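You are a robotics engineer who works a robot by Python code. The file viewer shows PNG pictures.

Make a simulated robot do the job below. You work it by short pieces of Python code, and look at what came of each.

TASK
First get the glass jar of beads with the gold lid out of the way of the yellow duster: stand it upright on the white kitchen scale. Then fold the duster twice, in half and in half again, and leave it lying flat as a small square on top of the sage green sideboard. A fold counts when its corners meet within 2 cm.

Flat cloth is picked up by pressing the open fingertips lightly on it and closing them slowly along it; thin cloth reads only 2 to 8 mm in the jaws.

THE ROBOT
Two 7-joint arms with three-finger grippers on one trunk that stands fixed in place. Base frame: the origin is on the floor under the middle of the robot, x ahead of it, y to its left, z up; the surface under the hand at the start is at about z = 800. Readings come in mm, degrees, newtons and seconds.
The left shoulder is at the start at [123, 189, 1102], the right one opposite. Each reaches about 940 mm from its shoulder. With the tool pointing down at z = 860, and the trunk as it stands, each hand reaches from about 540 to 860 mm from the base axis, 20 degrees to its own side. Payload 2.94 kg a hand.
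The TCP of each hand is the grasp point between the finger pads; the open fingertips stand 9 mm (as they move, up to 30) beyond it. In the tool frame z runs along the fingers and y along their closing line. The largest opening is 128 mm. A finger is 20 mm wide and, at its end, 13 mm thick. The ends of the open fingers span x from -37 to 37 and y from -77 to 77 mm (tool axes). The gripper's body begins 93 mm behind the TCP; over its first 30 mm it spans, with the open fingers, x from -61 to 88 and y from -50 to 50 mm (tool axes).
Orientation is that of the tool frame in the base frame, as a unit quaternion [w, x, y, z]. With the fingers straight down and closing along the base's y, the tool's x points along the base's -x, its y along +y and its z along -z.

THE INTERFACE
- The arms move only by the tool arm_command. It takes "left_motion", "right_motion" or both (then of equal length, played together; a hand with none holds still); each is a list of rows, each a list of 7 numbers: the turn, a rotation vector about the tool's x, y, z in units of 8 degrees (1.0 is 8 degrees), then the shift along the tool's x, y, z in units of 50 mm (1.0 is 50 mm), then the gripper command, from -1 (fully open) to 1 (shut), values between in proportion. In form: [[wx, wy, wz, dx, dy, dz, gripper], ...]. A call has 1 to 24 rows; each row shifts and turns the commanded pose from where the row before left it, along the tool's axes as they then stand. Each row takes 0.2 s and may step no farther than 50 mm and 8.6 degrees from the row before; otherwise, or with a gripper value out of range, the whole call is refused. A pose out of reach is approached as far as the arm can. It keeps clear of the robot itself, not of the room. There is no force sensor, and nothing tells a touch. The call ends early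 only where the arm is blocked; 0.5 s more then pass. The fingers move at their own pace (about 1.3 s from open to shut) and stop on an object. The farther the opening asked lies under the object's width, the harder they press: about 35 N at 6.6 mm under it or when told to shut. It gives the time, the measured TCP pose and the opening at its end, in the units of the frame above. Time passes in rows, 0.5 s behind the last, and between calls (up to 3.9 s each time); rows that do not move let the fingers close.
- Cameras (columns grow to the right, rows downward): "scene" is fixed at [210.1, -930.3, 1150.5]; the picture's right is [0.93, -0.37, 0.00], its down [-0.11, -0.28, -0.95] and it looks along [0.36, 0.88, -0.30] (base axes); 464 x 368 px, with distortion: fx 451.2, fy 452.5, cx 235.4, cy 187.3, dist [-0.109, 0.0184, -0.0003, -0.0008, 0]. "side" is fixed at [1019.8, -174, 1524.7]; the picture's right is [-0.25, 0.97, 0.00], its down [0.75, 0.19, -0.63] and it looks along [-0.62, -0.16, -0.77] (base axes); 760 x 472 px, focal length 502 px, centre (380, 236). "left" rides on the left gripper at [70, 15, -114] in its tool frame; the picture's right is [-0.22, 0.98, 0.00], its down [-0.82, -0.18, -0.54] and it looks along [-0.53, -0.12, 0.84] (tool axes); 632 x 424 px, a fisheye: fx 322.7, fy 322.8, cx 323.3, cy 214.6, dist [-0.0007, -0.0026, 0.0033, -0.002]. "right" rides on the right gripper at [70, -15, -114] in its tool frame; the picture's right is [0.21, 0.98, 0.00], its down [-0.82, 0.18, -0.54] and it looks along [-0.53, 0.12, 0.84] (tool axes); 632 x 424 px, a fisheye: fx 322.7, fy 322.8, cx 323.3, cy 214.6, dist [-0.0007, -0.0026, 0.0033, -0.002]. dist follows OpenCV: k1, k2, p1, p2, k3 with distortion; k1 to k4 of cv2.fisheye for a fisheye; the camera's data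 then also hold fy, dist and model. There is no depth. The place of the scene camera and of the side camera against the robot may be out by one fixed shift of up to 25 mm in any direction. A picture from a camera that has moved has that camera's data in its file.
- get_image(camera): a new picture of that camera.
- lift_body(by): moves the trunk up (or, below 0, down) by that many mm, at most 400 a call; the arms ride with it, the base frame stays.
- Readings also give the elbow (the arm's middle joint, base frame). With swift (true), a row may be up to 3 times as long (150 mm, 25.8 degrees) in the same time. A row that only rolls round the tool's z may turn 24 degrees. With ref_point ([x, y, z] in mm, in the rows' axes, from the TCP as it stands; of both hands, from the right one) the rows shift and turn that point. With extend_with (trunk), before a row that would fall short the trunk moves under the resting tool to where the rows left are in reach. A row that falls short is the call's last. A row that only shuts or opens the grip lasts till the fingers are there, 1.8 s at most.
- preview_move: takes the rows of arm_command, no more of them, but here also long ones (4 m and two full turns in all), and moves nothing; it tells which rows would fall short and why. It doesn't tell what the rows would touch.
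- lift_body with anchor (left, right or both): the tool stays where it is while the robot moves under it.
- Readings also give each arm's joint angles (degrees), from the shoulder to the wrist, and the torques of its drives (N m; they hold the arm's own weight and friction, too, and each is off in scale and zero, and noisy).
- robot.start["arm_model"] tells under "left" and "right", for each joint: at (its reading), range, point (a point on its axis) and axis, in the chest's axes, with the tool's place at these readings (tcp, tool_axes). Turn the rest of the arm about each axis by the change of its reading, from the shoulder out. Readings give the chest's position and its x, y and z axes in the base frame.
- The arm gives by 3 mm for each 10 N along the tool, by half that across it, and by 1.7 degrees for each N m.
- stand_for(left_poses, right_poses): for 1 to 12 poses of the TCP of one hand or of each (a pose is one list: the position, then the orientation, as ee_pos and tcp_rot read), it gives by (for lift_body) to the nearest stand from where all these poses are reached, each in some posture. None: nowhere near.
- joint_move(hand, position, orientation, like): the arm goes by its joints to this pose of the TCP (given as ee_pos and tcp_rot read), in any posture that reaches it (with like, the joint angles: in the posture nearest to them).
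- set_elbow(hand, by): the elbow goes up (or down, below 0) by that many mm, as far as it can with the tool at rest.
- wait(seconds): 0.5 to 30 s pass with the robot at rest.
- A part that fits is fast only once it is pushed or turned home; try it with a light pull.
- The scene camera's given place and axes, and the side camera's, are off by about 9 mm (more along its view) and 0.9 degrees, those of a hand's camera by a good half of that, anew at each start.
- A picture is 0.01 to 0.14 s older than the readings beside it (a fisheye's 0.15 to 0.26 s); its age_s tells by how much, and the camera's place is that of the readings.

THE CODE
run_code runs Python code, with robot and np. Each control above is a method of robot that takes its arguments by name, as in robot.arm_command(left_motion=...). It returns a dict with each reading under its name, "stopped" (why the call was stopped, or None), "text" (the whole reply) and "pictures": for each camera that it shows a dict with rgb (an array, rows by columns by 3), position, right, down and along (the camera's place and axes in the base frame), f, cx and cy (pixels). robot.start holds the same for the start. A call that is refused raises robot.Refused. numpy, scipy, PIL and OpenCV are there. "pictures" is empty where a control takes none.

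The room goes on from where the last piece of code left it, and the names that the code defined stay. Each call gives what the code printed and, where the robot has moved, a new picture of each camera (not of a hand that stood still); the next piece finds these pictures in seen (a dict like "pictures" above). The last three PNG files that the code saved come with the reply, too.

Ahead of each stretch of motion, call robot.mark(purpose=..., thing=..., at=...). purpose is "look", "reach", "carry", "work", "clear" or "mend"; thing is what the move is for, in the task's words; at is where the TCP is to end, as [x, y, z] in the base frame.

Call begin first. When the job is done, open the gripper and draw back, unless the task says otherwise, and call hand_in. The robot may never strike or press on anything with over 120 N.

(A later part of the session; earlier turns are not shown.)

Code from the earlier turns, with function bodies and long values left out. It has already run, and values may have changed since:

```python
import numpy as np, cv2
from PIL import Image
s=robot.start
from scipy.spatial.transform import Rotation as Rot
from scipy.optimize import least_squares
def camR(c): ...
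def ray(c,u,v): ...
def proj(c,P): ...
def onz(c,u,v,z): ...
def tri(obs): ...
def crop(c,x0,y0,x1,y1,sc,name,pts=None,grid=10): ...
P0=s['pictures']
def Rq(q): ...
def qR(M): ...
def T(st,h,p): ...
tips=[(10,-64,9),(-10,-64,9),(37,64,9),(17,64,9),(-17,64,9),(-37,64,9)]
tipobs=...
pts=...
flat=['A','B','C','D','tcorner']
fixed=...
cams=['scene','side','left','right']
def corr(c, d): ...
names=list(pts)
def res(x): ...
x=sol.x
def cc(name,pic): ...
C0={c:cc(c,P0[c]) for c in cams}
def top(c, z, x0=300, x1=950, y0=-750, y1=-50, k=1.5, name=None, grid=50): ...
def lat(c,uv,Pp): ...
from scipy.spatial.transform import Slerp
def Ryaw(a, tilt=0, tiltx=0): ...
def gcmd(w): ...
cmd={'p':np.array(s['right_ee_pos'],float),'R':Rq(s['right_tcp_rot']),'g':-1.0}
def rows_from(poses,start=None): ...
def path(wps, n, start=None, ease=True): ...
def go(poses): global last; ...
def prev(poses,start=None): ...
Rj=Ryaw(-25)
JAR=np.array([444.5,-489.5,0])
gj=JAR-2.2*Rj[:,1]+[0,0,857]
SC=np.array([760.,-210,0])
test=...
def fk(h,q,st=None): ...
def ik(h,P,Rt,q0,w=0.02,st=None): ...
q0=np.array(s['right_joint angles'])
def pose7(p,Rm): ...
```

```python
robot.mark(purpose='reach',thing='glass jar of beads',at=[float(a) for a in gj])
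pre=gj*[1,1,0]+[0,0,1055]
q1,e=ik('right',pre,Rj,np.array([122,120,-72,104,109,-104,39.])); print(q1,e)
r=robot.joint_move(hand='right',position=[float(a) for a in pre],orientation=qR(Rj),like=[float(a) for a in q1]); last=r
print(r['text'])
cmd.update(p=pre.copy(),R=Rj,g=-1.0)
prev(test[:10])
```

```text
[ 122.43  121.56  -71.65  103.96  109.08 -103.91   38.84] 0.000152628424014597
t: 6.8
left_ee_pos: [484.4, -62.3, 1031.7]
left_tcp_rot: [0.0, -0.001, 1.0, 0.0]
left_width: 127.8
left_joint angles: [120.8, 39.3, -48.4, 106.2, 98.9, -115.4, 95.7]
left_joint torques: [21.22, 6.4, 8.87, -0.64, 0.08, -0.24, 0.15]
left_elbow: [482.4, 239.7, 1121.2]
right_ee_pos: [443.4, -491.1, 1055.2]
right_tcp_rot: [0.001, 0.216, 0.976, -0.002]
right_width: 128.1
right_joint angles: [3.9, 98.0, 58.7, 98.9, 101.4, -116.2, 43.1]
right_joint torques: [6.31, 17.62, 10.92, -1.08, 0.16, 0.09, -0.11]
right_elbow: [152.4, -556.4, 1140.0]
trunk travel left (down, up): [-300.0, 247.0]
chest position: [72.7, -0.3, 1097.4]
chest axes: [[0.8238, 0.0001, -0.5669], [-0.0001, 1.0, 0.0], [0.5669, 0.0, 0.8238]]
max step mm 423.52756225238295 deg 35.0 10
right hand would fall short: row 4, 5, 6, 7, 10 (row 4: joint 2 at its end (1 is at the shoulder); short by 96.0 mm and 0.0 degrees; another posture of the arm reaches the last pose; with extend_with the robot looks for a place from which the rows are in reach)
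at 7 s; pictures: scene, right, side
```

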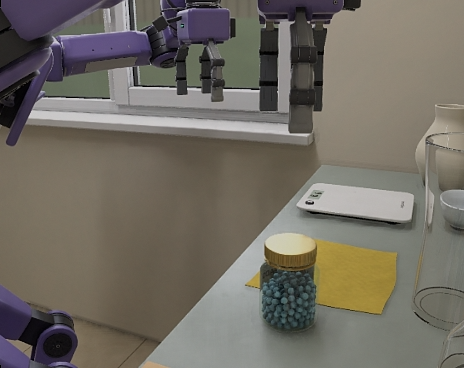

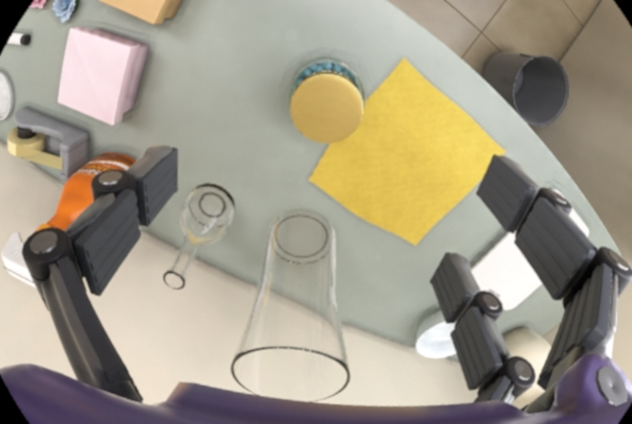

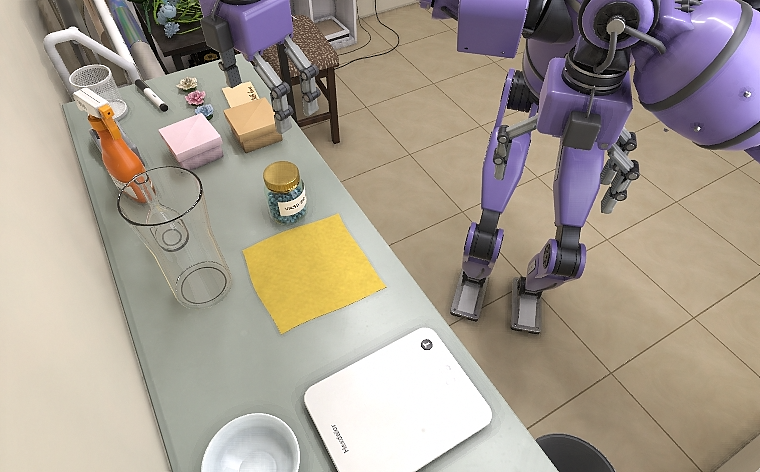

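```python
np.set_printoptions(precision=0)
def manifold(P,Rt,q0,j1s):
    q=np.array(q0,float)
    for j1 in j1s:
        def f(z):
            p,Rm,_=fk('right',np.r_[j1,z]); return np.r_[p-P,Rot.from_matrix(Rt.T@Rm).as_rotvec(degrees=True)*4]
        z0=q[1:].copy(); z0[1]-=(j1-q[0])
        r=least_squares(f,z0); q=np.r_[j1,r.x]; print('  ',q,round(np.linalg.norm(r.fun),1),fk('right',q)[2][3])
qn=last['right_joint angles']
for P in [pre,gj,np.array([520,-420,950.]),np.array([600,-350,950.])]:
    print(P); manifold(P,Rj,qn,range(0,171,15))
np.set_printoptions(precision=2)
```

```text
[ 444. -491. 1055.]
   [   0.   98.   62.   99.  102. -115.   43.] 0.0 [ 147. -555. 1144.]
   [  15.   96.   51.   99.  100. -119.   44.] 0.0 [ 159. -556. 1123.]
   [  30.   92.   42.  100.   96. -126.   45.] 0.0 [ 178. -555. 1094.]
   [  45.   85.   36.  101.   89. -135.   46.] 0.0 [ 211. -545. 1054.]
   [  60.   74.   35.  101.   77. -150.   43.] 0.0 [ 268. -516. 1006.]
   [  75.   59.   39.  102.   37. -166.   15.] 0.0 [ 344. -455.  973.]
   [  90.   46.   48.  103.  -55. -162.  -65.] 0.0 [ 417. -371.  979.]
   [ 105.   34.   58.  103.  -83. -143.  -80.] 0.0 [ 467. -287. 1026.]
   [ 120.   27.   70.  104.  -96. -125.  -80.] 0.0 [ 486. -219. 1098.]
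   [ 135.   23.   82.  104. -106. -108.  -77.] 0.0 [ 479. -175. 1182.]
   [ 150.   22.   94.  104. -116.  -92.  -71.] 0.0 [ 449. -155. 1268.]
   [ 165.   25.  107.  104. -128.  -77.  -61.] 0.0 [ 398. -161. 1348.]
[ 444. -491.  857.]
   [  0.  88.  37. 109.  89. -93.  43.] 0.0 [ 114. -563. 1078.]
   [  15.   78.   33.  109.   81. -106.   42.] 0.0 [ 124. -555. 1008.]
   [  30.   64.   35.  110.   68. -124.   36.] 0.0 [ 158. -519.  918.]
   [  45.   47.   41.  111.   43. -142.   19.] 0.0 [ 222. -448.  844.]
   [  60.   33.   51.  112.   -1. -150.  -18.] 0.0 [ 300. -361.  819.]
   [  75.   23.   63.  112.  -41. -143.  -52.] 0.0 [ 372. -280.  842.]
   [  90.   17.   75.  112.  -63. -128.  -68.] 0.0 [ 428. -218.  898.]
   [ 105.   15.   88.  113.  -76. -112.  -75.] 0.0 [ 466. -177.  975.]
   [120.  16. 101. 113. -86. -95. -77.] 0.0 [ 484. -158. 1065.]
   [135.  21. 113. 112. -96. -78. -77.] 0.0 [ 482. -163. 1163.]
   [ 150.   29.  125.  112. -108.  -59.  -73.] 0.0 [ 454. -197. 1260.]
   [ 165.   42.  135.  111. -129.  -40.  -59.] 0.0 [ 397. -263. 1339.]
[ 520. -420.  950.]
   [  0. 113.  36. 101. 108. -86.  49.] 0.0 [ 200. -527. 1203.]
   [ 15. 115.  20. 102. 110. -84.  48.] 0.0 [ 200. -524. 1213.]
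   [ 30. 120.   0. 103. 115. -78.  46.] 3.7 [ 194. -512. 1242.]
   [ 45. 102.   0. 104. 101. -96.  52.] 4.2 [ 203. -544. 1144.]
   [ 60. 106. -19. 105. 104. -92.  51.] 0.0 [ 204. -538. 1170.]
   [ 75. 108. -36. 105. 105. -90.  50.] 0.0 [ 203. -536. 1181.]
   [ 90. 109. -51. 106. 105. -89.  50.] 0.0 [ 203. -535. 1186.]
   [105. 109. -67. 107. 105. -88.  50.] 0.0 [ 203. -534. 1189.]
   [120. 109. -82. 107. 104. -88.  50.] 0.0 [ 202. -534. 1192.]
   [135. 109. -98. 107. 104. -88.  50.] 0.0 [ 202. -533. 1194.]
   [ 150.  109. -113.  107.  103.  -87.   50.] 0.0 [ 202. -533. 1196.]
   [ 165.  109. -129.  106.  103.  -87.   50.] 0.0 [ 202. -532. 1199.]
[ 600. -350.  950.]
   [  0. 150.   8.  89. 146. -60.  33.] 0.0 [ 295. -375. 1331.]
   [ 15. 145.   0. 102. 139. -53.  38.] 43.3 [ 241. -408. 1345.]
   [ 30. 124.  -0. 109. 117. -63.  50.] 72.0 [ 195. -499. 1266.]
   [ 45. 101.   0. 109.  99. -83.  56.] 74.1 [ 204. -545. 1135.]
   [  60.   80.    0.  105.   84. -107.   58.] 50.6 [ 266. -521. 1026.]
   [  75.   63.    0.   96.   68. -130.   53.] 4.7 [ 349. -452.  977.]
   [  90.   86.  -38.   96.   93. -104.   58.] 0.0 [ 310. -503. 1107.]
   [105.  91. -60.  97.  99. -96.  58.] 0.0 [ 302. -504. 1150.]
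   [120.  93. -79.  97. 102. -90.  57.] 0.0 [ 298. -500. 1179.]
   [135.  93. -98.  97. 106. -86.  55.] 0.0 [ 295. -494. 1205.]
   [ 150.   92. -117.   97.  109.  -81.   54.] 0.0 [ 294. -485. 1232.]
   [ 165.   87. -138.   96.  115.  -74.   51.] 0.0 [ 294. -467. 1268.]
at 7 s; pictures: none, as the robot has not moved
```

```python
import io,contextlib
def pv(poses,start=None):
    return robot.preview_move(right_motion=rows_from(poses,start))['text']
print(Ryaw(0,0,20)[:,2],Ryaw(0,0,-20)[:,2])
SC=np.array([754.,-214,0])
for tl in [15,20,25,30]:
  for y0,y1 in [(-25,15),(-10,35),(0,55)]:
    Ra,Rb=Ryaw(y0,0,-tl),Ryaw(y1,0,-tl)
    tt=[(JAR+[0,0,950],Ra,0),(JAR+[0,0,850],Ra,0),(JAR+[0,0,910],Ra,0),(SC+[0,0,910],Rb,0),(SC+[0,0,869],Rb,0),(SC+[0,0,869]-100*Rb[:,2],Rb,0)]
    print(tl,y0,y1,pv(tt)[:150])
```

```text
[-0.34  0.   -0.94] [ 0.34  0.   -0.94]
15 -25 15 right hand would fall short: row 4, 5, 6 (row 4: joint 2 at its end (1 is at the shoulder); short by 27.0 mm and 3.0 degrees; another posture of the a
15 -10 35 right hand would fall short: row 4, 5, 6 (row 4: joint 2 at its end (1 is at the shoulder); short by 25.0 mm and 3.0 degrees; another posture of the a
15 0 55 right hand would fall short: row 4, 5, 6 (row 4: joint 2 at its end (1 is at the shoulder); short by 33.0 mm and 4.0 degrees; another posture of the a
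20 -25 15 right hand would fall short: row 4, 5 (row 4: joint 2 at its end (1 is at the shoulder); short by 6.0 mm and 1.0 degrees; another posture of the arm r
20 -10 35 right hand would fall short: row 4, 5 (row 4: joint 2 at its end (1 is at the shoulder); short by 6.0 mm and 1.0 degrees; another posture of the arm r
20 0 55 right hand would fall short: row 4, 5, 6 (row 4: joint 2 at its end (1 is at the shoulder); short by 18.0 mm and 2.0 degrees; another posture of the a
25 -25 15 every row is in reach
25 -10 35 every row is in reach
25 0 55 right hand would fall short: row 4, 5 (row 4: joint 2 at its end (1 is at the shoulder); short by 3.0 mm and 0.0 degrees; another posture of the arm r
30 -25 15 every row is in reach
30 -10 35 every row is in reach
30 0 55 every row is in reach
at 7 s; pictures: scene, side
```

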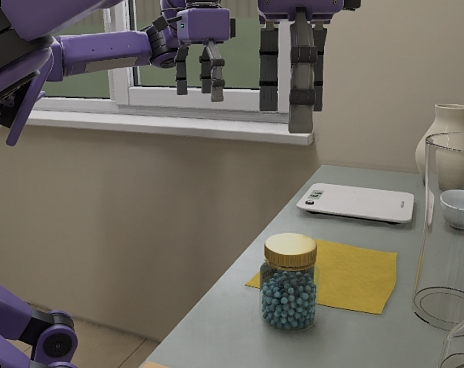

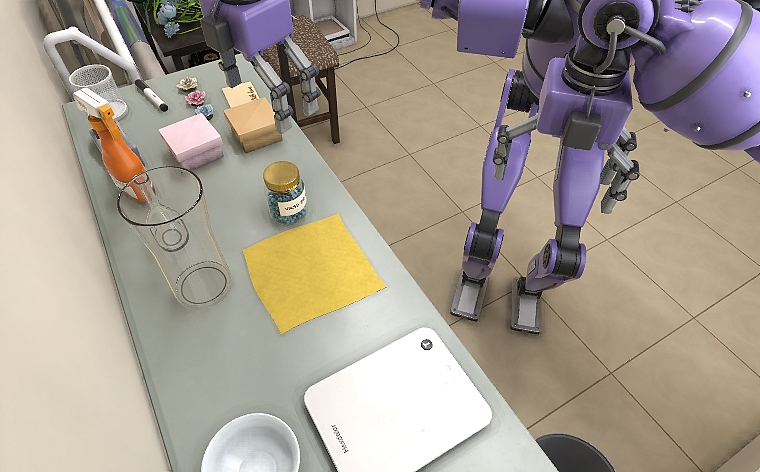

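```python
c=cc('right',robot.get_image(camera='right')['pictures']['right'])
a=np.linspace(0,2*np.pi,24)
circ=np.stack([444.3+30.5*np.cos(a),-489.5+30.5*np.sin(a),0*a+898],1)
cor=np.array([[425.3,-396.7,799],[561.2,-269.7,799],[689.2,-407.4,799],[553.6,-535.2,799]])
crop(c,260,30,540,270,4,'a.png',pts=np.r_[proj(c,circ),proj(c,cor)])
```

```text
at 7 s; pictures: a.png
```

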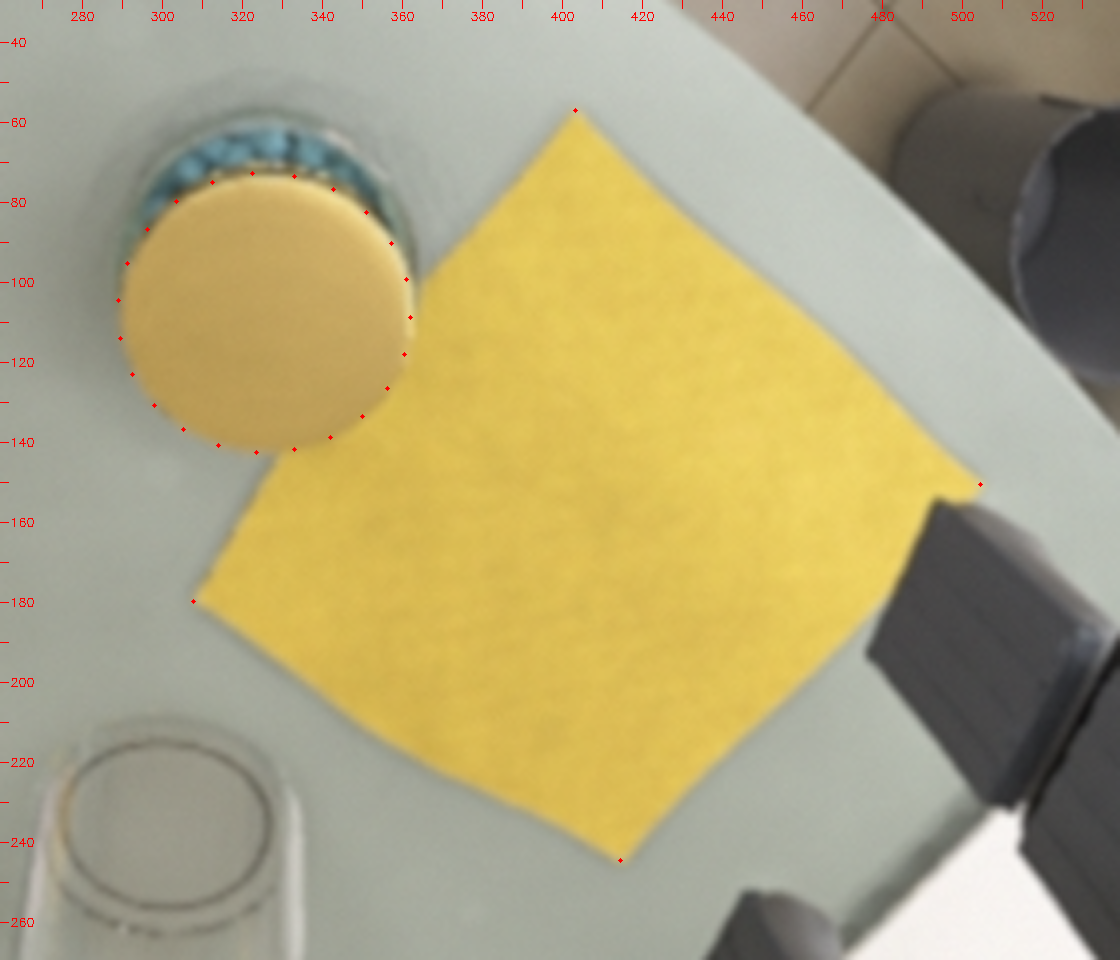

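```python
Ra,Rb=Ryaw(-20,0,-25),Ryaw(20,0,-25)
JAR=np.array([444.5,-489.3,0]); SC=np.array([752.,-216,0])
gj=JAR+[0,0,843]-12*Ra[:,2]
p1=path([(gj-80*Ra[:,2],Ra,gcmd(108)),(gj,Ra,gcmd(104))],13)
pl=SC+[0,0,843+18.5]-12*Rb[:,2]
print(pv(p1[::3]+[(gj+[0,0,60],Ra,0),(pl+[0,0,40],Rb,0),(pl,Rb,0)]))
robot.mark(purpose='reach',thing='glass jar of beads',at=[float(a) for a in gj])
r=go(p1+[(gj,Ra,gcmd(84)),(gj,Ra,gcmd(58))])
```

```text
every row is in reach
t 10.6 pos [440.2, -488.4, 852.3] err [ 0.47 -0.83 -1.58] rot err [ 0.29 -0.15  0.12] w 69.1 stopped None
  joints [-10.8, 72.9, 47.4, 128.1, 65.8, -79.2, 43.5] tq [1.58, 12.86, 11.1, 2.15, -0.31, 0.79, -0.08] elbow [23.7, -553.4, 1027.7] chest [74.0, 1.3, 1098.4]
at 11 s; pictures: scene, right, side
```

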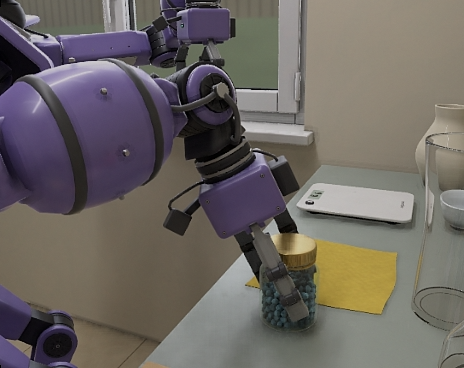

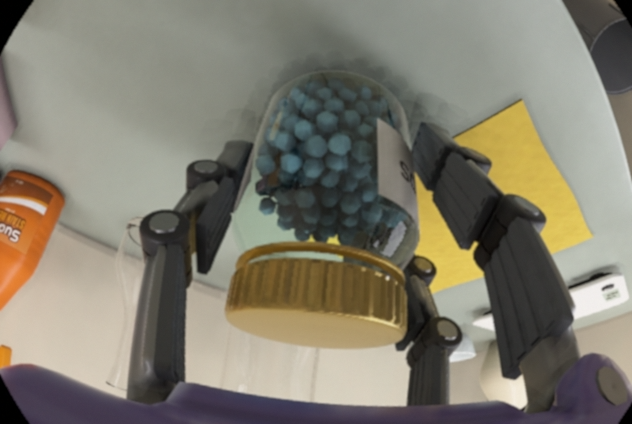

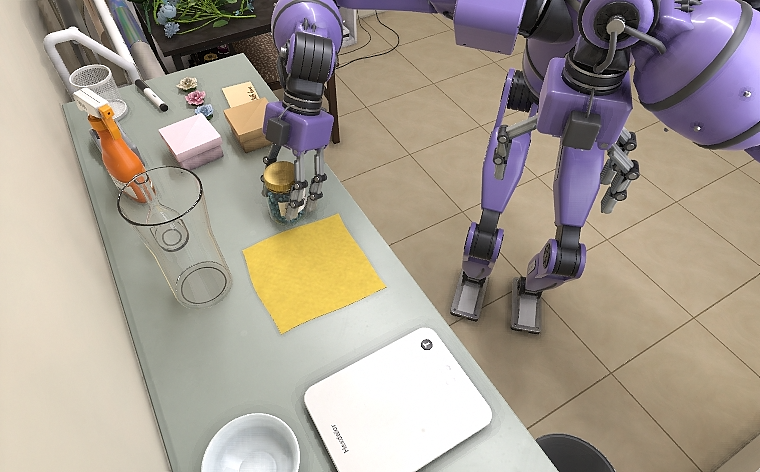

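```python
grasp_pic=robot.get_image(camera='right')['pictures']['right']; grasp_st=last
g=gcmd(58)
pl=SC+[0,0,843+18.0]-12*Rb[:,2]
dirn=(pl-gj)*[1,1,0]
sl=Slerp([0,1],Rot.from_matrix([Ra,Rb]))
wp=[(gj+[0,0,30],Ra,g),(gj+0.15*dirn+[0,0,62],sl(.15).as_matrix(),g),(gj+0.85*dirn+[0,0,68],sl(.85).as_matrix(),g),(pl+[0,0,22],Rb,g),(pl+[0,0,7],Rb,g)]
p2=path(wp,21)+[(pl+[0,0,3],Rb,g),(pl+[0,0,0.5],Rb,g),(pl,Rb,g)]
prev(p2)
```

```text
max step mm 28.710145208138965 deg 2.7321130062167462 24
every row is in reach
at 11 s; pictures: scene, side
```

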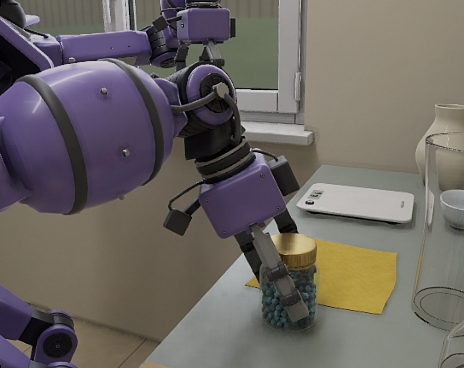

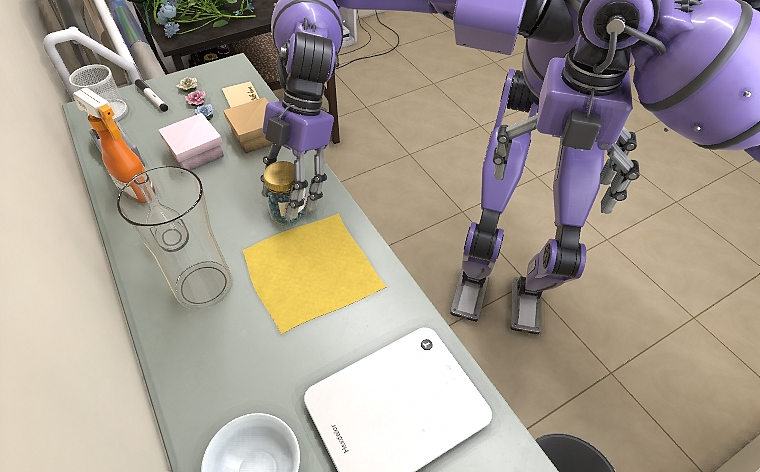

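```python
robot.mark(purpose='carry',thing='glass jar of beads',at=[float(a) for a in pl])
r=go(p2)
```

```text
t 15.8 pos [747.5, -218.1, 870.2] err [ 0.27 -0.37 -1.68] rot err [-0.19  0.11 -0.  ] w 69.1 stopped None
  joints [-42.0, 146.8, 62.2, 80.4, 107.9, -43.3, 15.7] tq [22.56, -3.78, 11.86, -4.53, -0.22, 1.27, 0.0] elbow [371.1, -392.9, 1203.4] chest [72.9, -0.2, 1098.7]
at 16 s; pictures: scene, right, side
```

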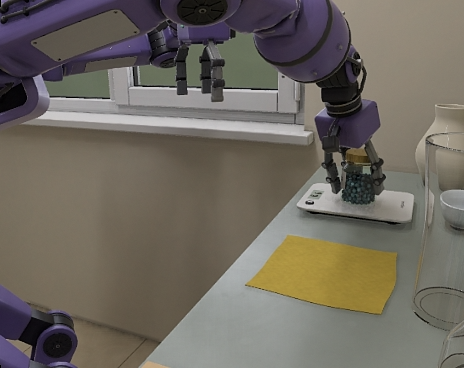

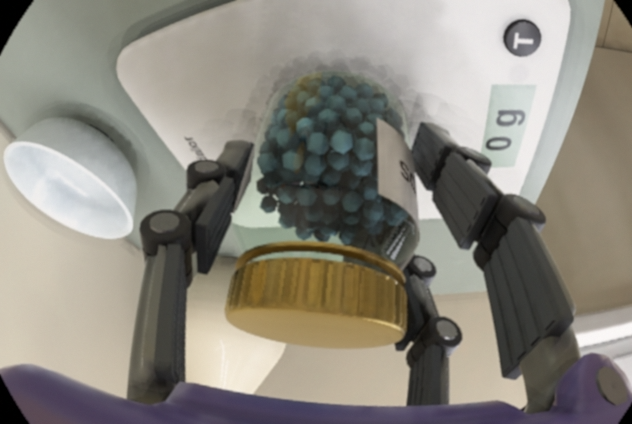

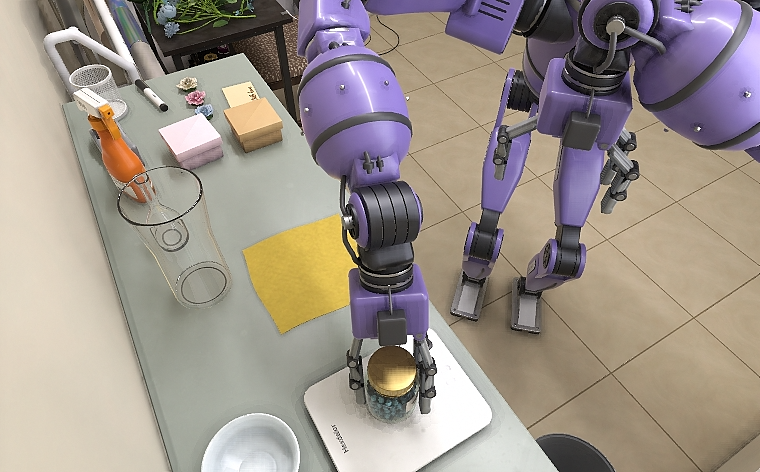

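```python
pl=pl+[0,0,-2.5]
robot.mark(purpose='carry',thing='glass jar of beads',at=[float(a) for a in pl])
r=go([(pl+[0,0,1],Rb,g),(pl,Rb,g)])
```

```text
t 16.6 pos [747.2, -218.3, 869.8] err [-0.03 -0.57  0.42] rot err [ 0.   -0.23  0.05] w 69.1 stopped None
  joints [-41.9, 146.8, 61.8, 80.7, 107.3, -42.9, 16.4] tq [20.85, -2.48, 10.7, -3.64, 0.17, 0.89, 0.0] elbow [371.1, -392.9, 1203.4] chest [72.8, -0.2, 1098.7]
at 17 s; pictures: scene, side
```

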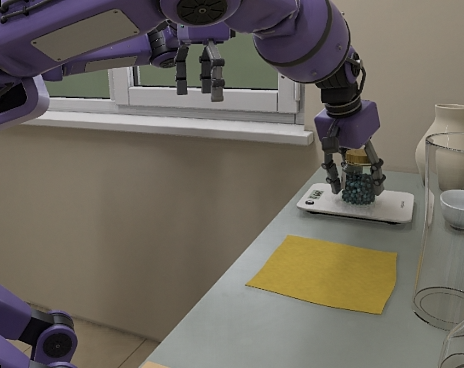

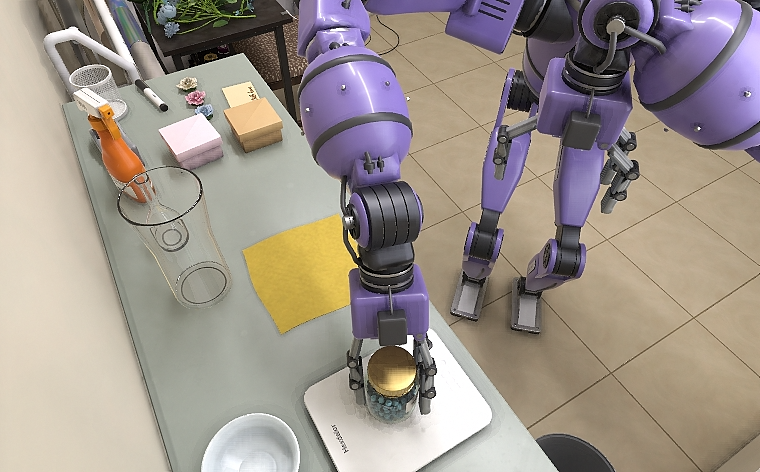

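```python
pic=robot.get_image(camera='right')['pictures']['right']; c=cc('right',pic)
crop(c,120,60,600,424,3,'a.png')
def toolray(c,st,uv):
    o,d=ray(c,*uv); Rm=Rq(st['right_tcp_rot']); return Rm.T@(o-np.array(st['right_ee_pos'])),Rm.T@d
def tip_on_x(c,st,uv,x):
    o,d=toolray(c,st,uv); return o+d*(x-o[0])/d[0]
print(tip_on_x(C0['right'],s,(177,148),10),tip_on_x(C0['right'],s,(177,190.5),-10),tip_on_x(C0['right'],s,(476,192.5),17))
print(tip_on_x(c,last,(253.5,143),10),tip_on_x(c,last,(422,122.5),37))
```

```text
[ 10.   -65.06   8.74] [-10.   -64.85   8.2 ] [17.   65.14 10.09]
[ 10.   -33.36  21.79] [37.   32.01 14.58]
at 17 s; pictures: a.png
```

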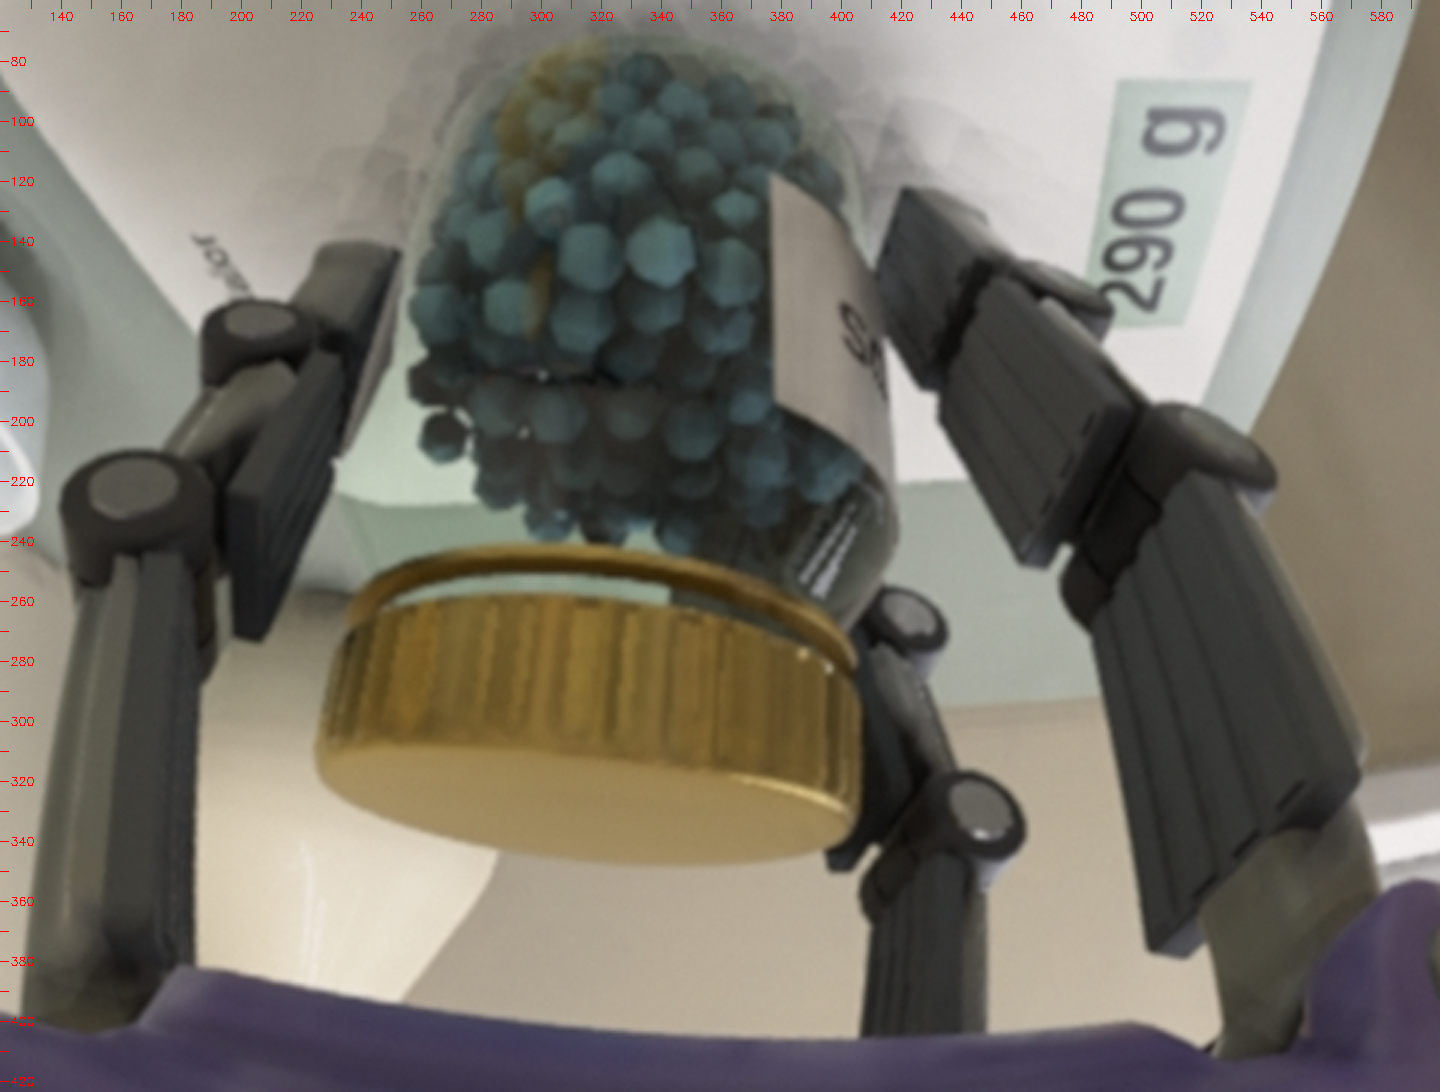

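```python
ang=np.radians(43.0); U=np.array([np.cos(ang),np.sin(ang),0]); Vv=np.array([np.sin(ang),-np.cos(ang),0]); O=np.array([425.3,-396.7,0])
def W(u,v,z): return O+u*U+v*Vv+[0,0,z]
def UV(P): P=np.array(P,float); d=P-O; return np.array([d@U,d@Vv,P[...,2]]).T
print(UV(cor))
R1=Ryaw(-47)
hov=W(25,94,868)
go_=gcmd(108)
back=pl-75*Rb[:,2]+[0,0,5]
st0=dict(cmd); st0['g']=go_
pa=[(pl,Rb,go_)]+path([(back,Rb,go_),(W(200,90,950),Slerp([0,1],Rot.from_matrix([Rb,R1]))(.4).as_matrix(),gcmd(85)),(W(50,94,905),R1,gcmd(52)),(hov,R1,gcmd(50))],21,start=st0)
t_=pv(pa); print(t_)
if t_.startswith('every'):
    robot.mark(purpose='clear',thing='glass jar of beads',at=[float(a) for a in back])
    k=next(i for i,q in enumerate(pa) if np.linalg.norm(q[0]-pl)>75)
    r=go(pa[:k+1])
    robot.mark(purpose='reach',thing='yellow duster',at=[float(a) for a in hov])
    r=go(pa[k+1:])
```

```text
[[  0.     0.   799.  ]
 [186.    -0.2  799.  ]
 [185.71 187.8  799.  ]
 [ -0.62 188.79 799.  ]]
every row is in reach
t 18.7 pos [721.9, -226.9, 940.4] err [ 1.03 -0.01 -0.03] rot err [ 0.13 -0.32  0.02] w 107.5 stopped None
  joints [-33.6, 140.4, 63.3, 86.9, 107.0, -51.1, 17.4] tq [18.35, 0.56, 11.33, -4.11, -0.05, 0.67, 0.02] elbow [337.5, -419.8, 1226.2] chest [73.6, -1.0, 1096.5]
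t 22.9 pos [508.3, -448.6, 866.8] err [ 0.61 -0.2  -1.2 ] rot err [ 0.16 -0.2  -0.23] w 49.7 stopped None
  joints [-23.1, 110.2, 47.6, 101.4, 103.1, -75.6, 67.7] tq [9.18, 8.53, 11.58, -2.08, 0.05, -0.01, -0.1] elbow [190.0, -534.5, 1180.9] chest [73.6, -1.1, 1096.5]
at 23 s; pictures: scene, right, side
```

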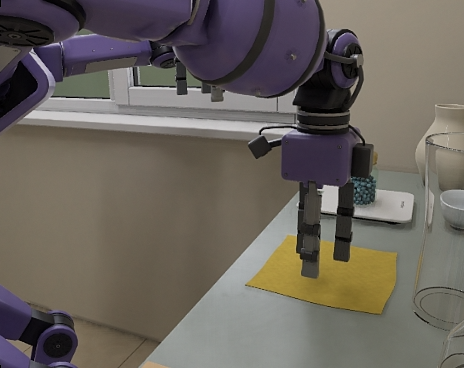

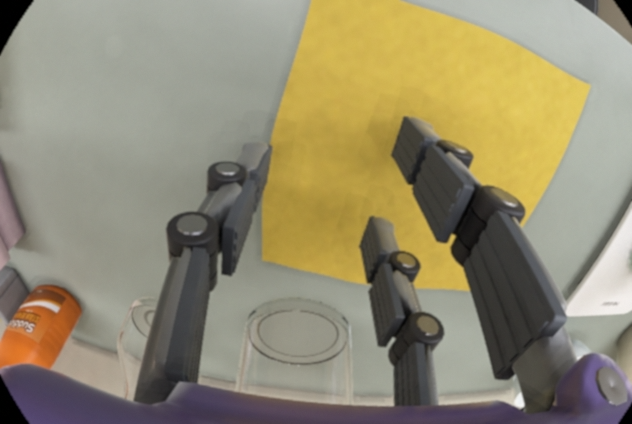

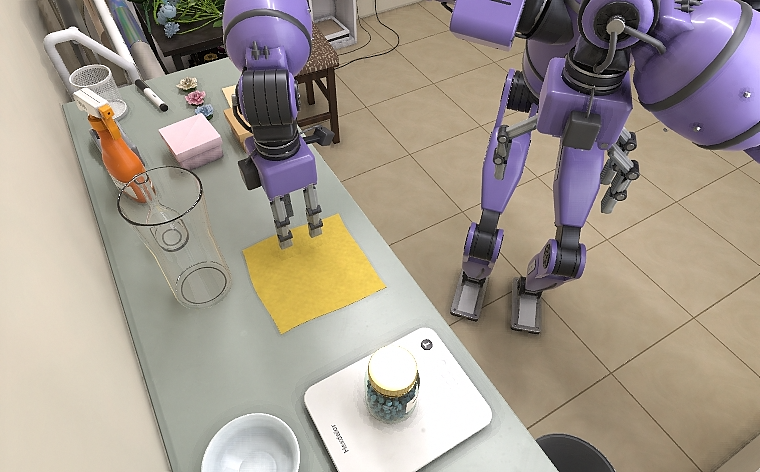

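```python
def snap(names=('right','scene','side')):
    return {n:cc(n,robot.get_image(camera=n)['pictures'][n]) for n in names}
def topuv(c,z,u0=-60,u1=260,v0=-50,v1=240,k=3,name=None,grid=20,pts=None):
    us=np.arange(u1,u0,-1/k); vs=np.arange(v1,v0,-1/k)   # image right = -u , up = +v
    Ug,Vg=np.meshgrid(us[::1],vs); Pp=O+Ug.reshape(-1,1)*U+Vg.reshape(-1,1)*Vv+[0,0,z]
    uv=proj(c,Pp).reshape(*Ug.shape,2).astype(np.float32)
    im=cv2.remap(np.ascontiguousarray(c['rgb']),uv[...,0],uv[...,1],cv2.INTER_CUBIC)
    if name:
        g=im.copy(); im2=im.copy()
        for a in range(int(np.ceil(u0/grid))*grid,u1,grid):
            r=int((u1-a)*k); cv2.line(g,(r,0),(r,g.shape[0]),(0,0,255),1)
        for a in range(int(np.ceil(v0/grid))*grid,v1,grid):
            r=int((v1-a)*k); cv2.line(g,(0,r),(g.shape[1],r),(0,0,255),1)
        im2=cv2.addWeighted(im,.85,g,.15,0)
        for a in range(int(np.ceil(u0/grid))*grid,u1,grid): cv2.putText(im2,str(a),(int((u1-a)*k)+2,12),0,.4,(255,0,0),1)
        for a in range(int(np.ceil(v0/grid))*grid,v1,grid): cv2.putText(im2,str(a),(2,int((v1-a)*k)-2),0,.4,(255,0,0),1)
        if pts is not None:
            for p in pts: cv2.circle(im2,(int((u1-p[0])*k),int((v1-p[1])*k)),3,(255,0,0),-1)
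        Image.fromarray(im2).save(name)
    return im
S=snap()
topuv(S['right'],799,name='a.png')
crop(S['right'],200,90,480,300,5,'b.png')
tp=[T(last,'right',t) for t in [(10,-25,26),(-10,-25,26),(10,-38,26),(-10,-38,26),(37,25,26),(17,25,26),(-17,25,26),(-37,25,26)]]
crop(S['scene'],270,170,390,300,8,'c.png',pts=proj(S['scene'],tp))
```

```text
at 23 s; pictures: a.png, b.png, c.png
```

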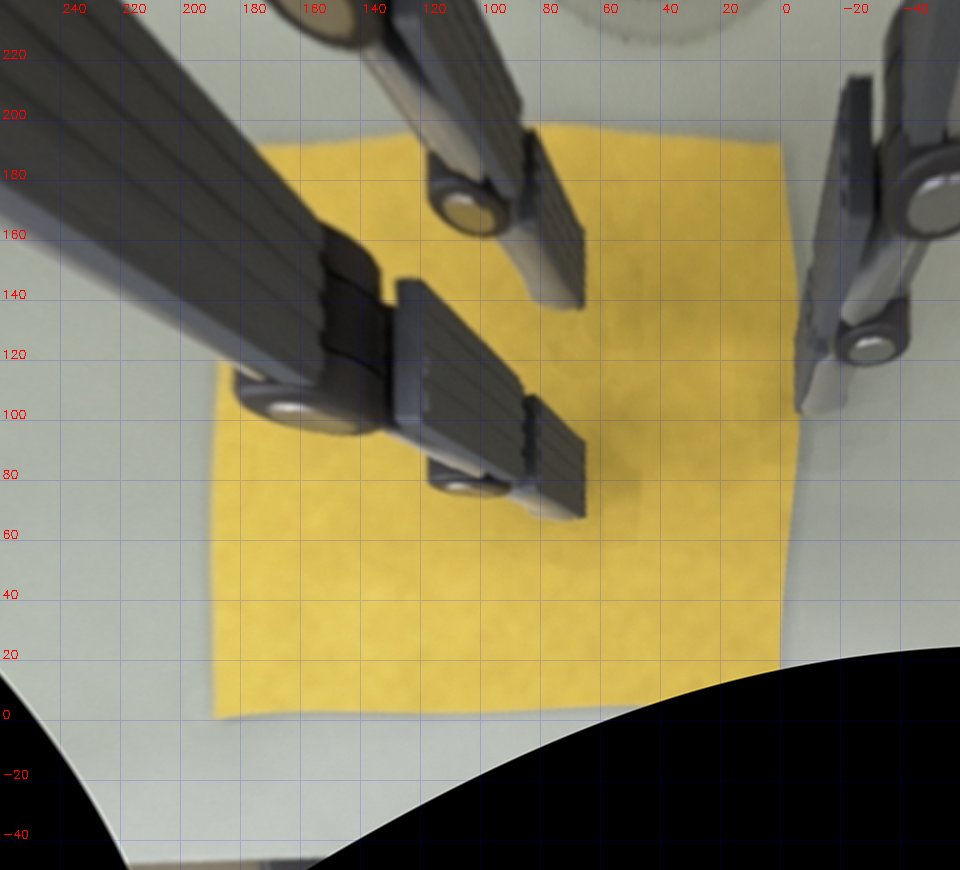

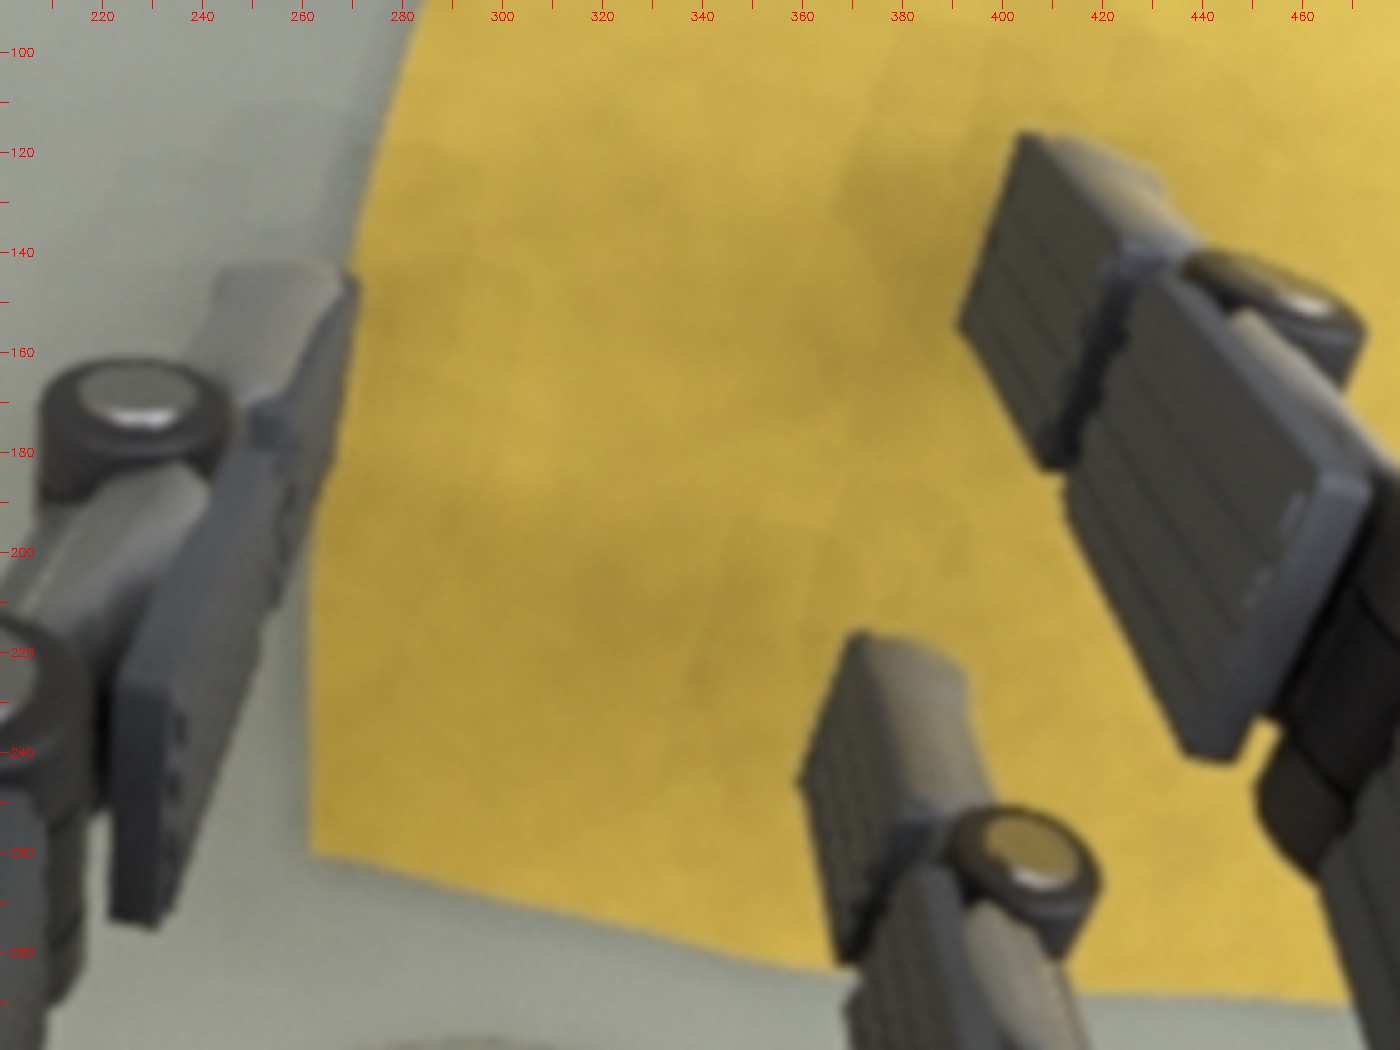

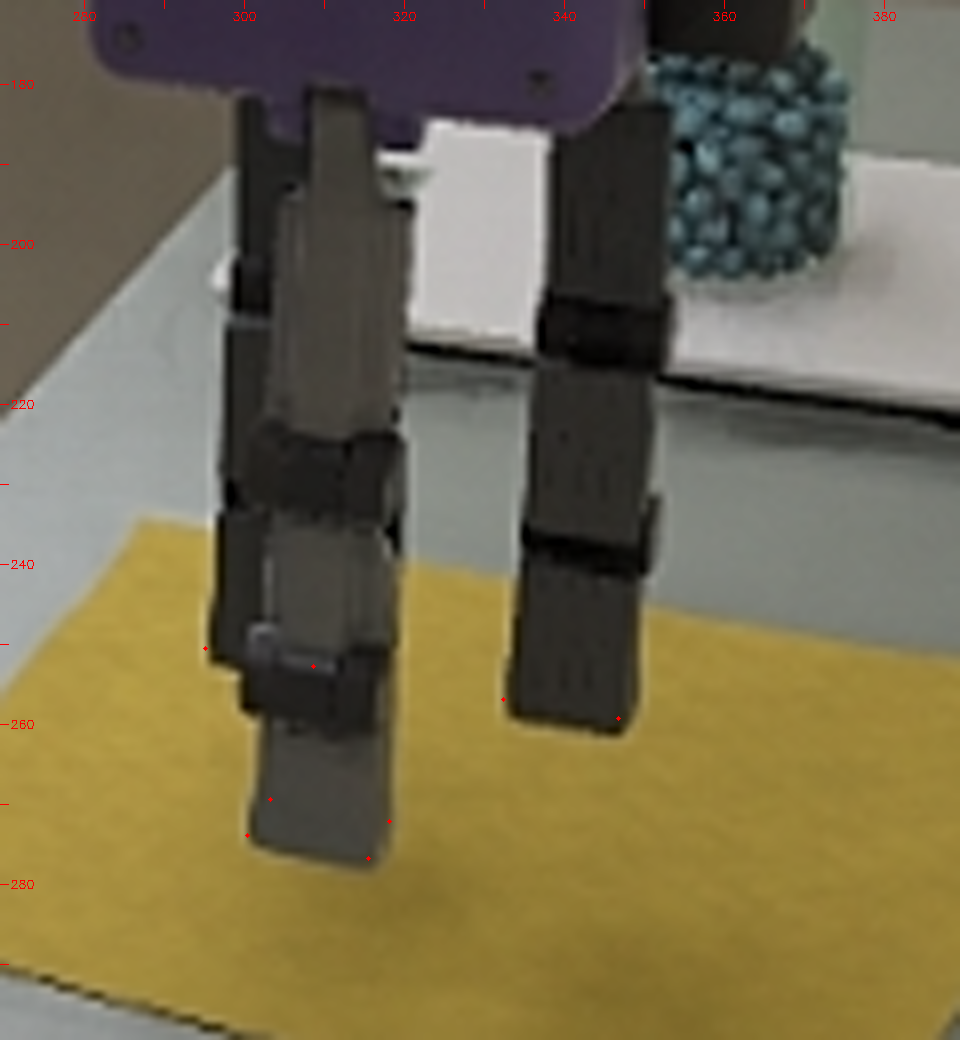

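```python
rawH={n:robot.get_image(camera=n)['pictures'][n] for n in ['right','scene','side']}; stH=last
crop(rawH['right'],540,50,632,130,8,'a.png')
crop(rawH['side'],250,170,350,270,9,'b.png',pts=proj(S['side'],[T(last,'right',t) for t in [(37,38,28),(17,38,28),(-17,38,28),(-37,38,28)]]))
```

```text
at 23 s; pictures: a.png, b.png
```

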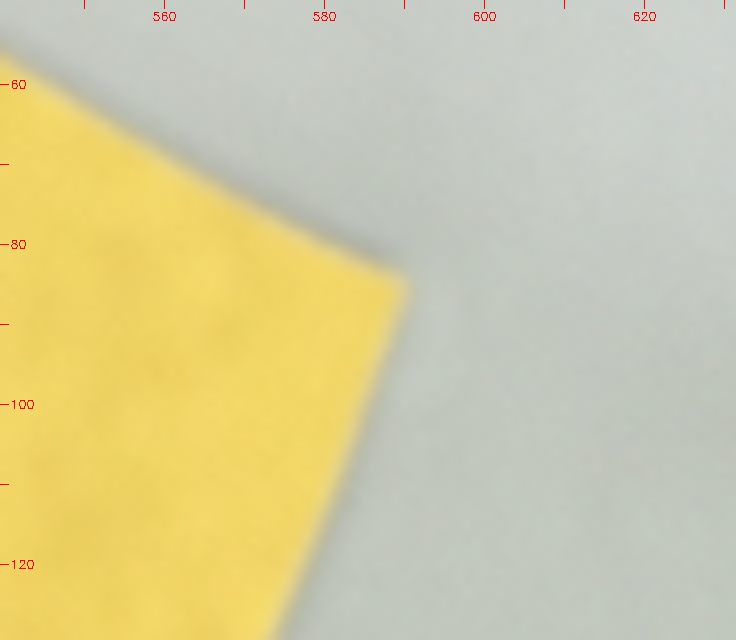

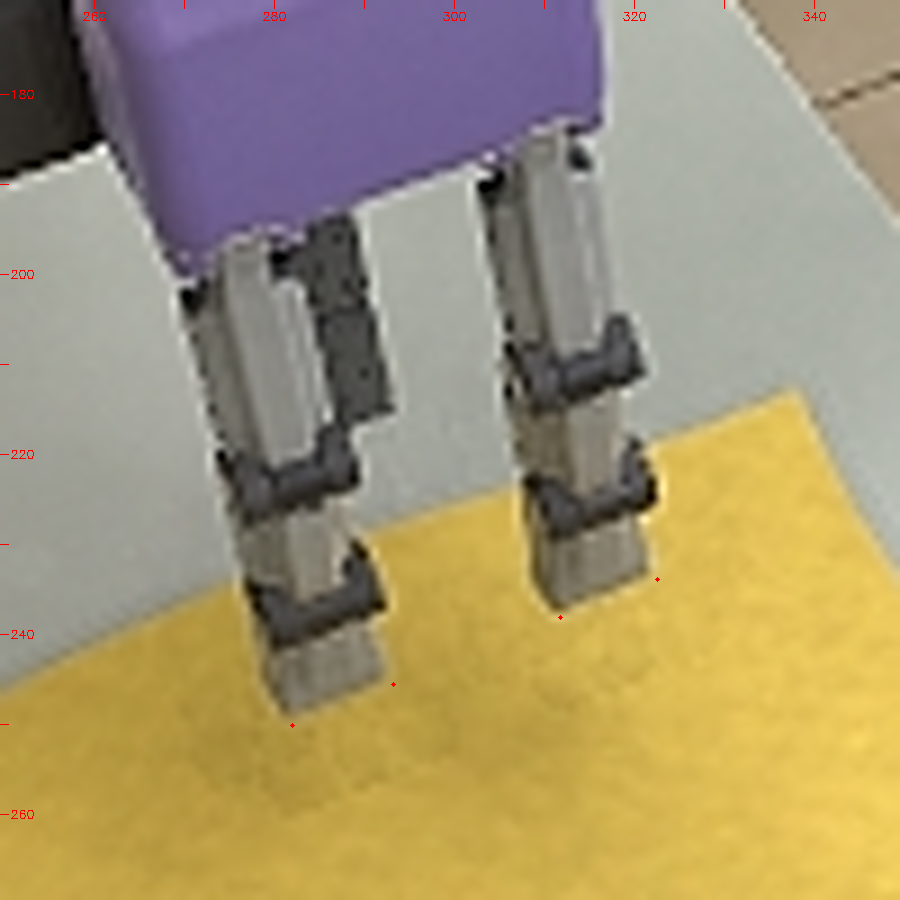

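```python
PIC=dict(P0); PIC['right2']=rawH['right']
base=lambda c: c.rstrip('2')
pts['B'].append(('right2',(591.3,84))); pts['D'].append(('right2',(261,260.3)))
tip2=[((10,-25),(271.5,145.5)),((37,25),(403.5,115.5)),((17,25),(390.5,154.7)),((-17,25),(369.7,215.8)),((-37,25),(358.7,246))]
fixed2=[('scene',(-27,25),(340.5,260.3)),('scene',(0,-36),(308.5,276.8)),('side',(-27,36),(287,246.8)),('side',(27,36),(316.5,235.3))]
def res(x):
    D={c:x[6*i:6*i+6] for i,c in enumerate(cams)}; zt=x[24]; e50=x[25]; X=x[26:].reshape(-1,3); r=[]
    C={c:corr(PIC[c],D[base(c)]) for c in PIC}
    for n,Pn in zip(names,X):
        for c,p in pts[n]: r+=list((proj(C[c],Pn)[0]-p)/(1.2 if c=='right2' else 0.7))
        if n in flat: r.append((Pn[2]-zt-(0 if n=='tcorner' else 1.5))/(1.5 if n=='tcorner' else .3))
    for h in tipobs:
        for t,p in zip(tips,tipobs[h]):
            if p: r+=list((proj(C[h],T(s,h,t))[0]-p)/2.0)
    for t,p in tip2: r+=list((proj(C['right2'],T(stH,'right',(*t,e50)))[0]-p)/1.5)
    for c,t,p in fixed2: r+=list((proj(C[c],T(stH,'right',(*t,e50)))[0]-p)/0.8)
    for c,h,t,p in fixed: r+=list((proj(C[c],T(s,h,t))[0]-p)/1.5)
    for c in cams:
        k=(14,0.7) if c in('scene','side') else (5,0.45)
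        r+=list(D[c][:3]/k[0])+list(D[c][3:]/k[1])
    return np.array(r)
sol=least_squares(res,np.r_[x[:25],28,x[25:]]); xx=sol.x
sdv=np.sqrt(np.diag(np.linalg.inv(sol.jac.T@sol.jac)))
DC={c:xx[6*i:6*i+6] for i,c in enumerate(cams)}
print(DC,'zt',xx[24],sdv[24],'e50',xx[25],sdv[25],'cost',sol.cost,len(sol.fun))
for n,Pn in zip(names,xx[26:].reshape(-1,3)): print(n,Pn,UV(Pn))
S={n:cc(n,rawH[n]) for n in rawH}
topuv(S['right'],xx[24]+1.5,name='a.png')
```

```text
{'scene': array([-8.51, 17.53, 25.93,  0.51,  0.14, -0.83]), 'side': array([ 9.3 , 12.23, 21.38,  0.08, -0.01,  0.46]), 'left': array([-5.  ,  3.78,  2.74,  0.05,  0.27,  0.08]), 'right': array([-1.58, -0.49, 10.57,  0.46, -0.43,  0.11])} zt 800.5204327555305 0.9047646038609706 e50 25.243615596191933 0.8136325181988315 cost 33.771840596116895 159
A [ 425.52 -396.8   801.94] [  0.09   0.23 801.94]
B [ 560.86 -270.08  801.85] [185.5   -0.16 801.85]
C [ 688.34 -406.57  802.13] [185.64 186.61 802.13]
D [ 553.32 -534.46  802.16] [ -0.32 188.06 802.16]
lid [ 444.11 -489.58  900.8 ] [-49.58  80.76 900.8 ]
btn [ 656.7  -184.14  819.08] [314.21   2.36 819.08]
logo [ 820.21 -268.6   818.92] [376.18 175.65 818.92]
tcorner [872.38 110.44 800.42] [672.84 -65.99 800.42]
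vbase [ 635.75 -565.24  802.94] [ 38.97 266.79 802.94]
vtop [ 635.99 -565.84 1014.93] [  38.74  267.39 1014.93]
at 23 s; pictures: a.png
```

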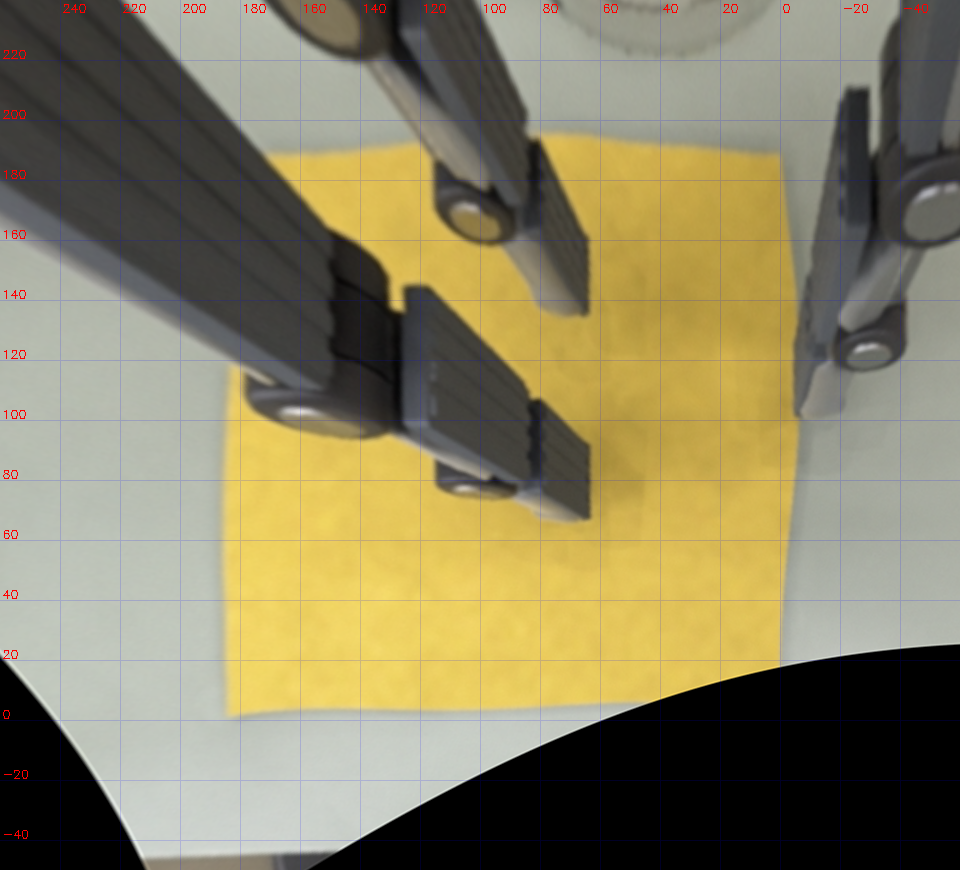

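```python
ZT=800.5
def ext(w): return 30-9.4e-4*(w+21.5)**2
w0=44
pk=W(23,94,826.5)
robot.mark(purpose='reach',thing='yellow duster',at=[float(a) for a in pk])
zs=[862,852,842,835,831,828.5,826.5]
r=go([(W(25-2*min(1,(i+1)/4),94,z),R1,gcmd(w0)) for i,z in enumerate(zs)])
```

```text
t 24.5 pos [505.9, -450.8, 830.7] err [-0.33 -1.04  4.2 ] rot err [-0.15 -0.06 -0.08] w 44.2 stopped None
  joints [-25.9, 112.2, 43.6, 101.2, 103.3, -68.4, 67.4] tq [5.99, 7.17, 7.03, -0.8, 0.43, 0.87, 0.0] elbow [201.3, -531.3, 1185.6] chest [72.5, 1.1, 1097.0]
at 25 s; pictures: scene, right, side
```

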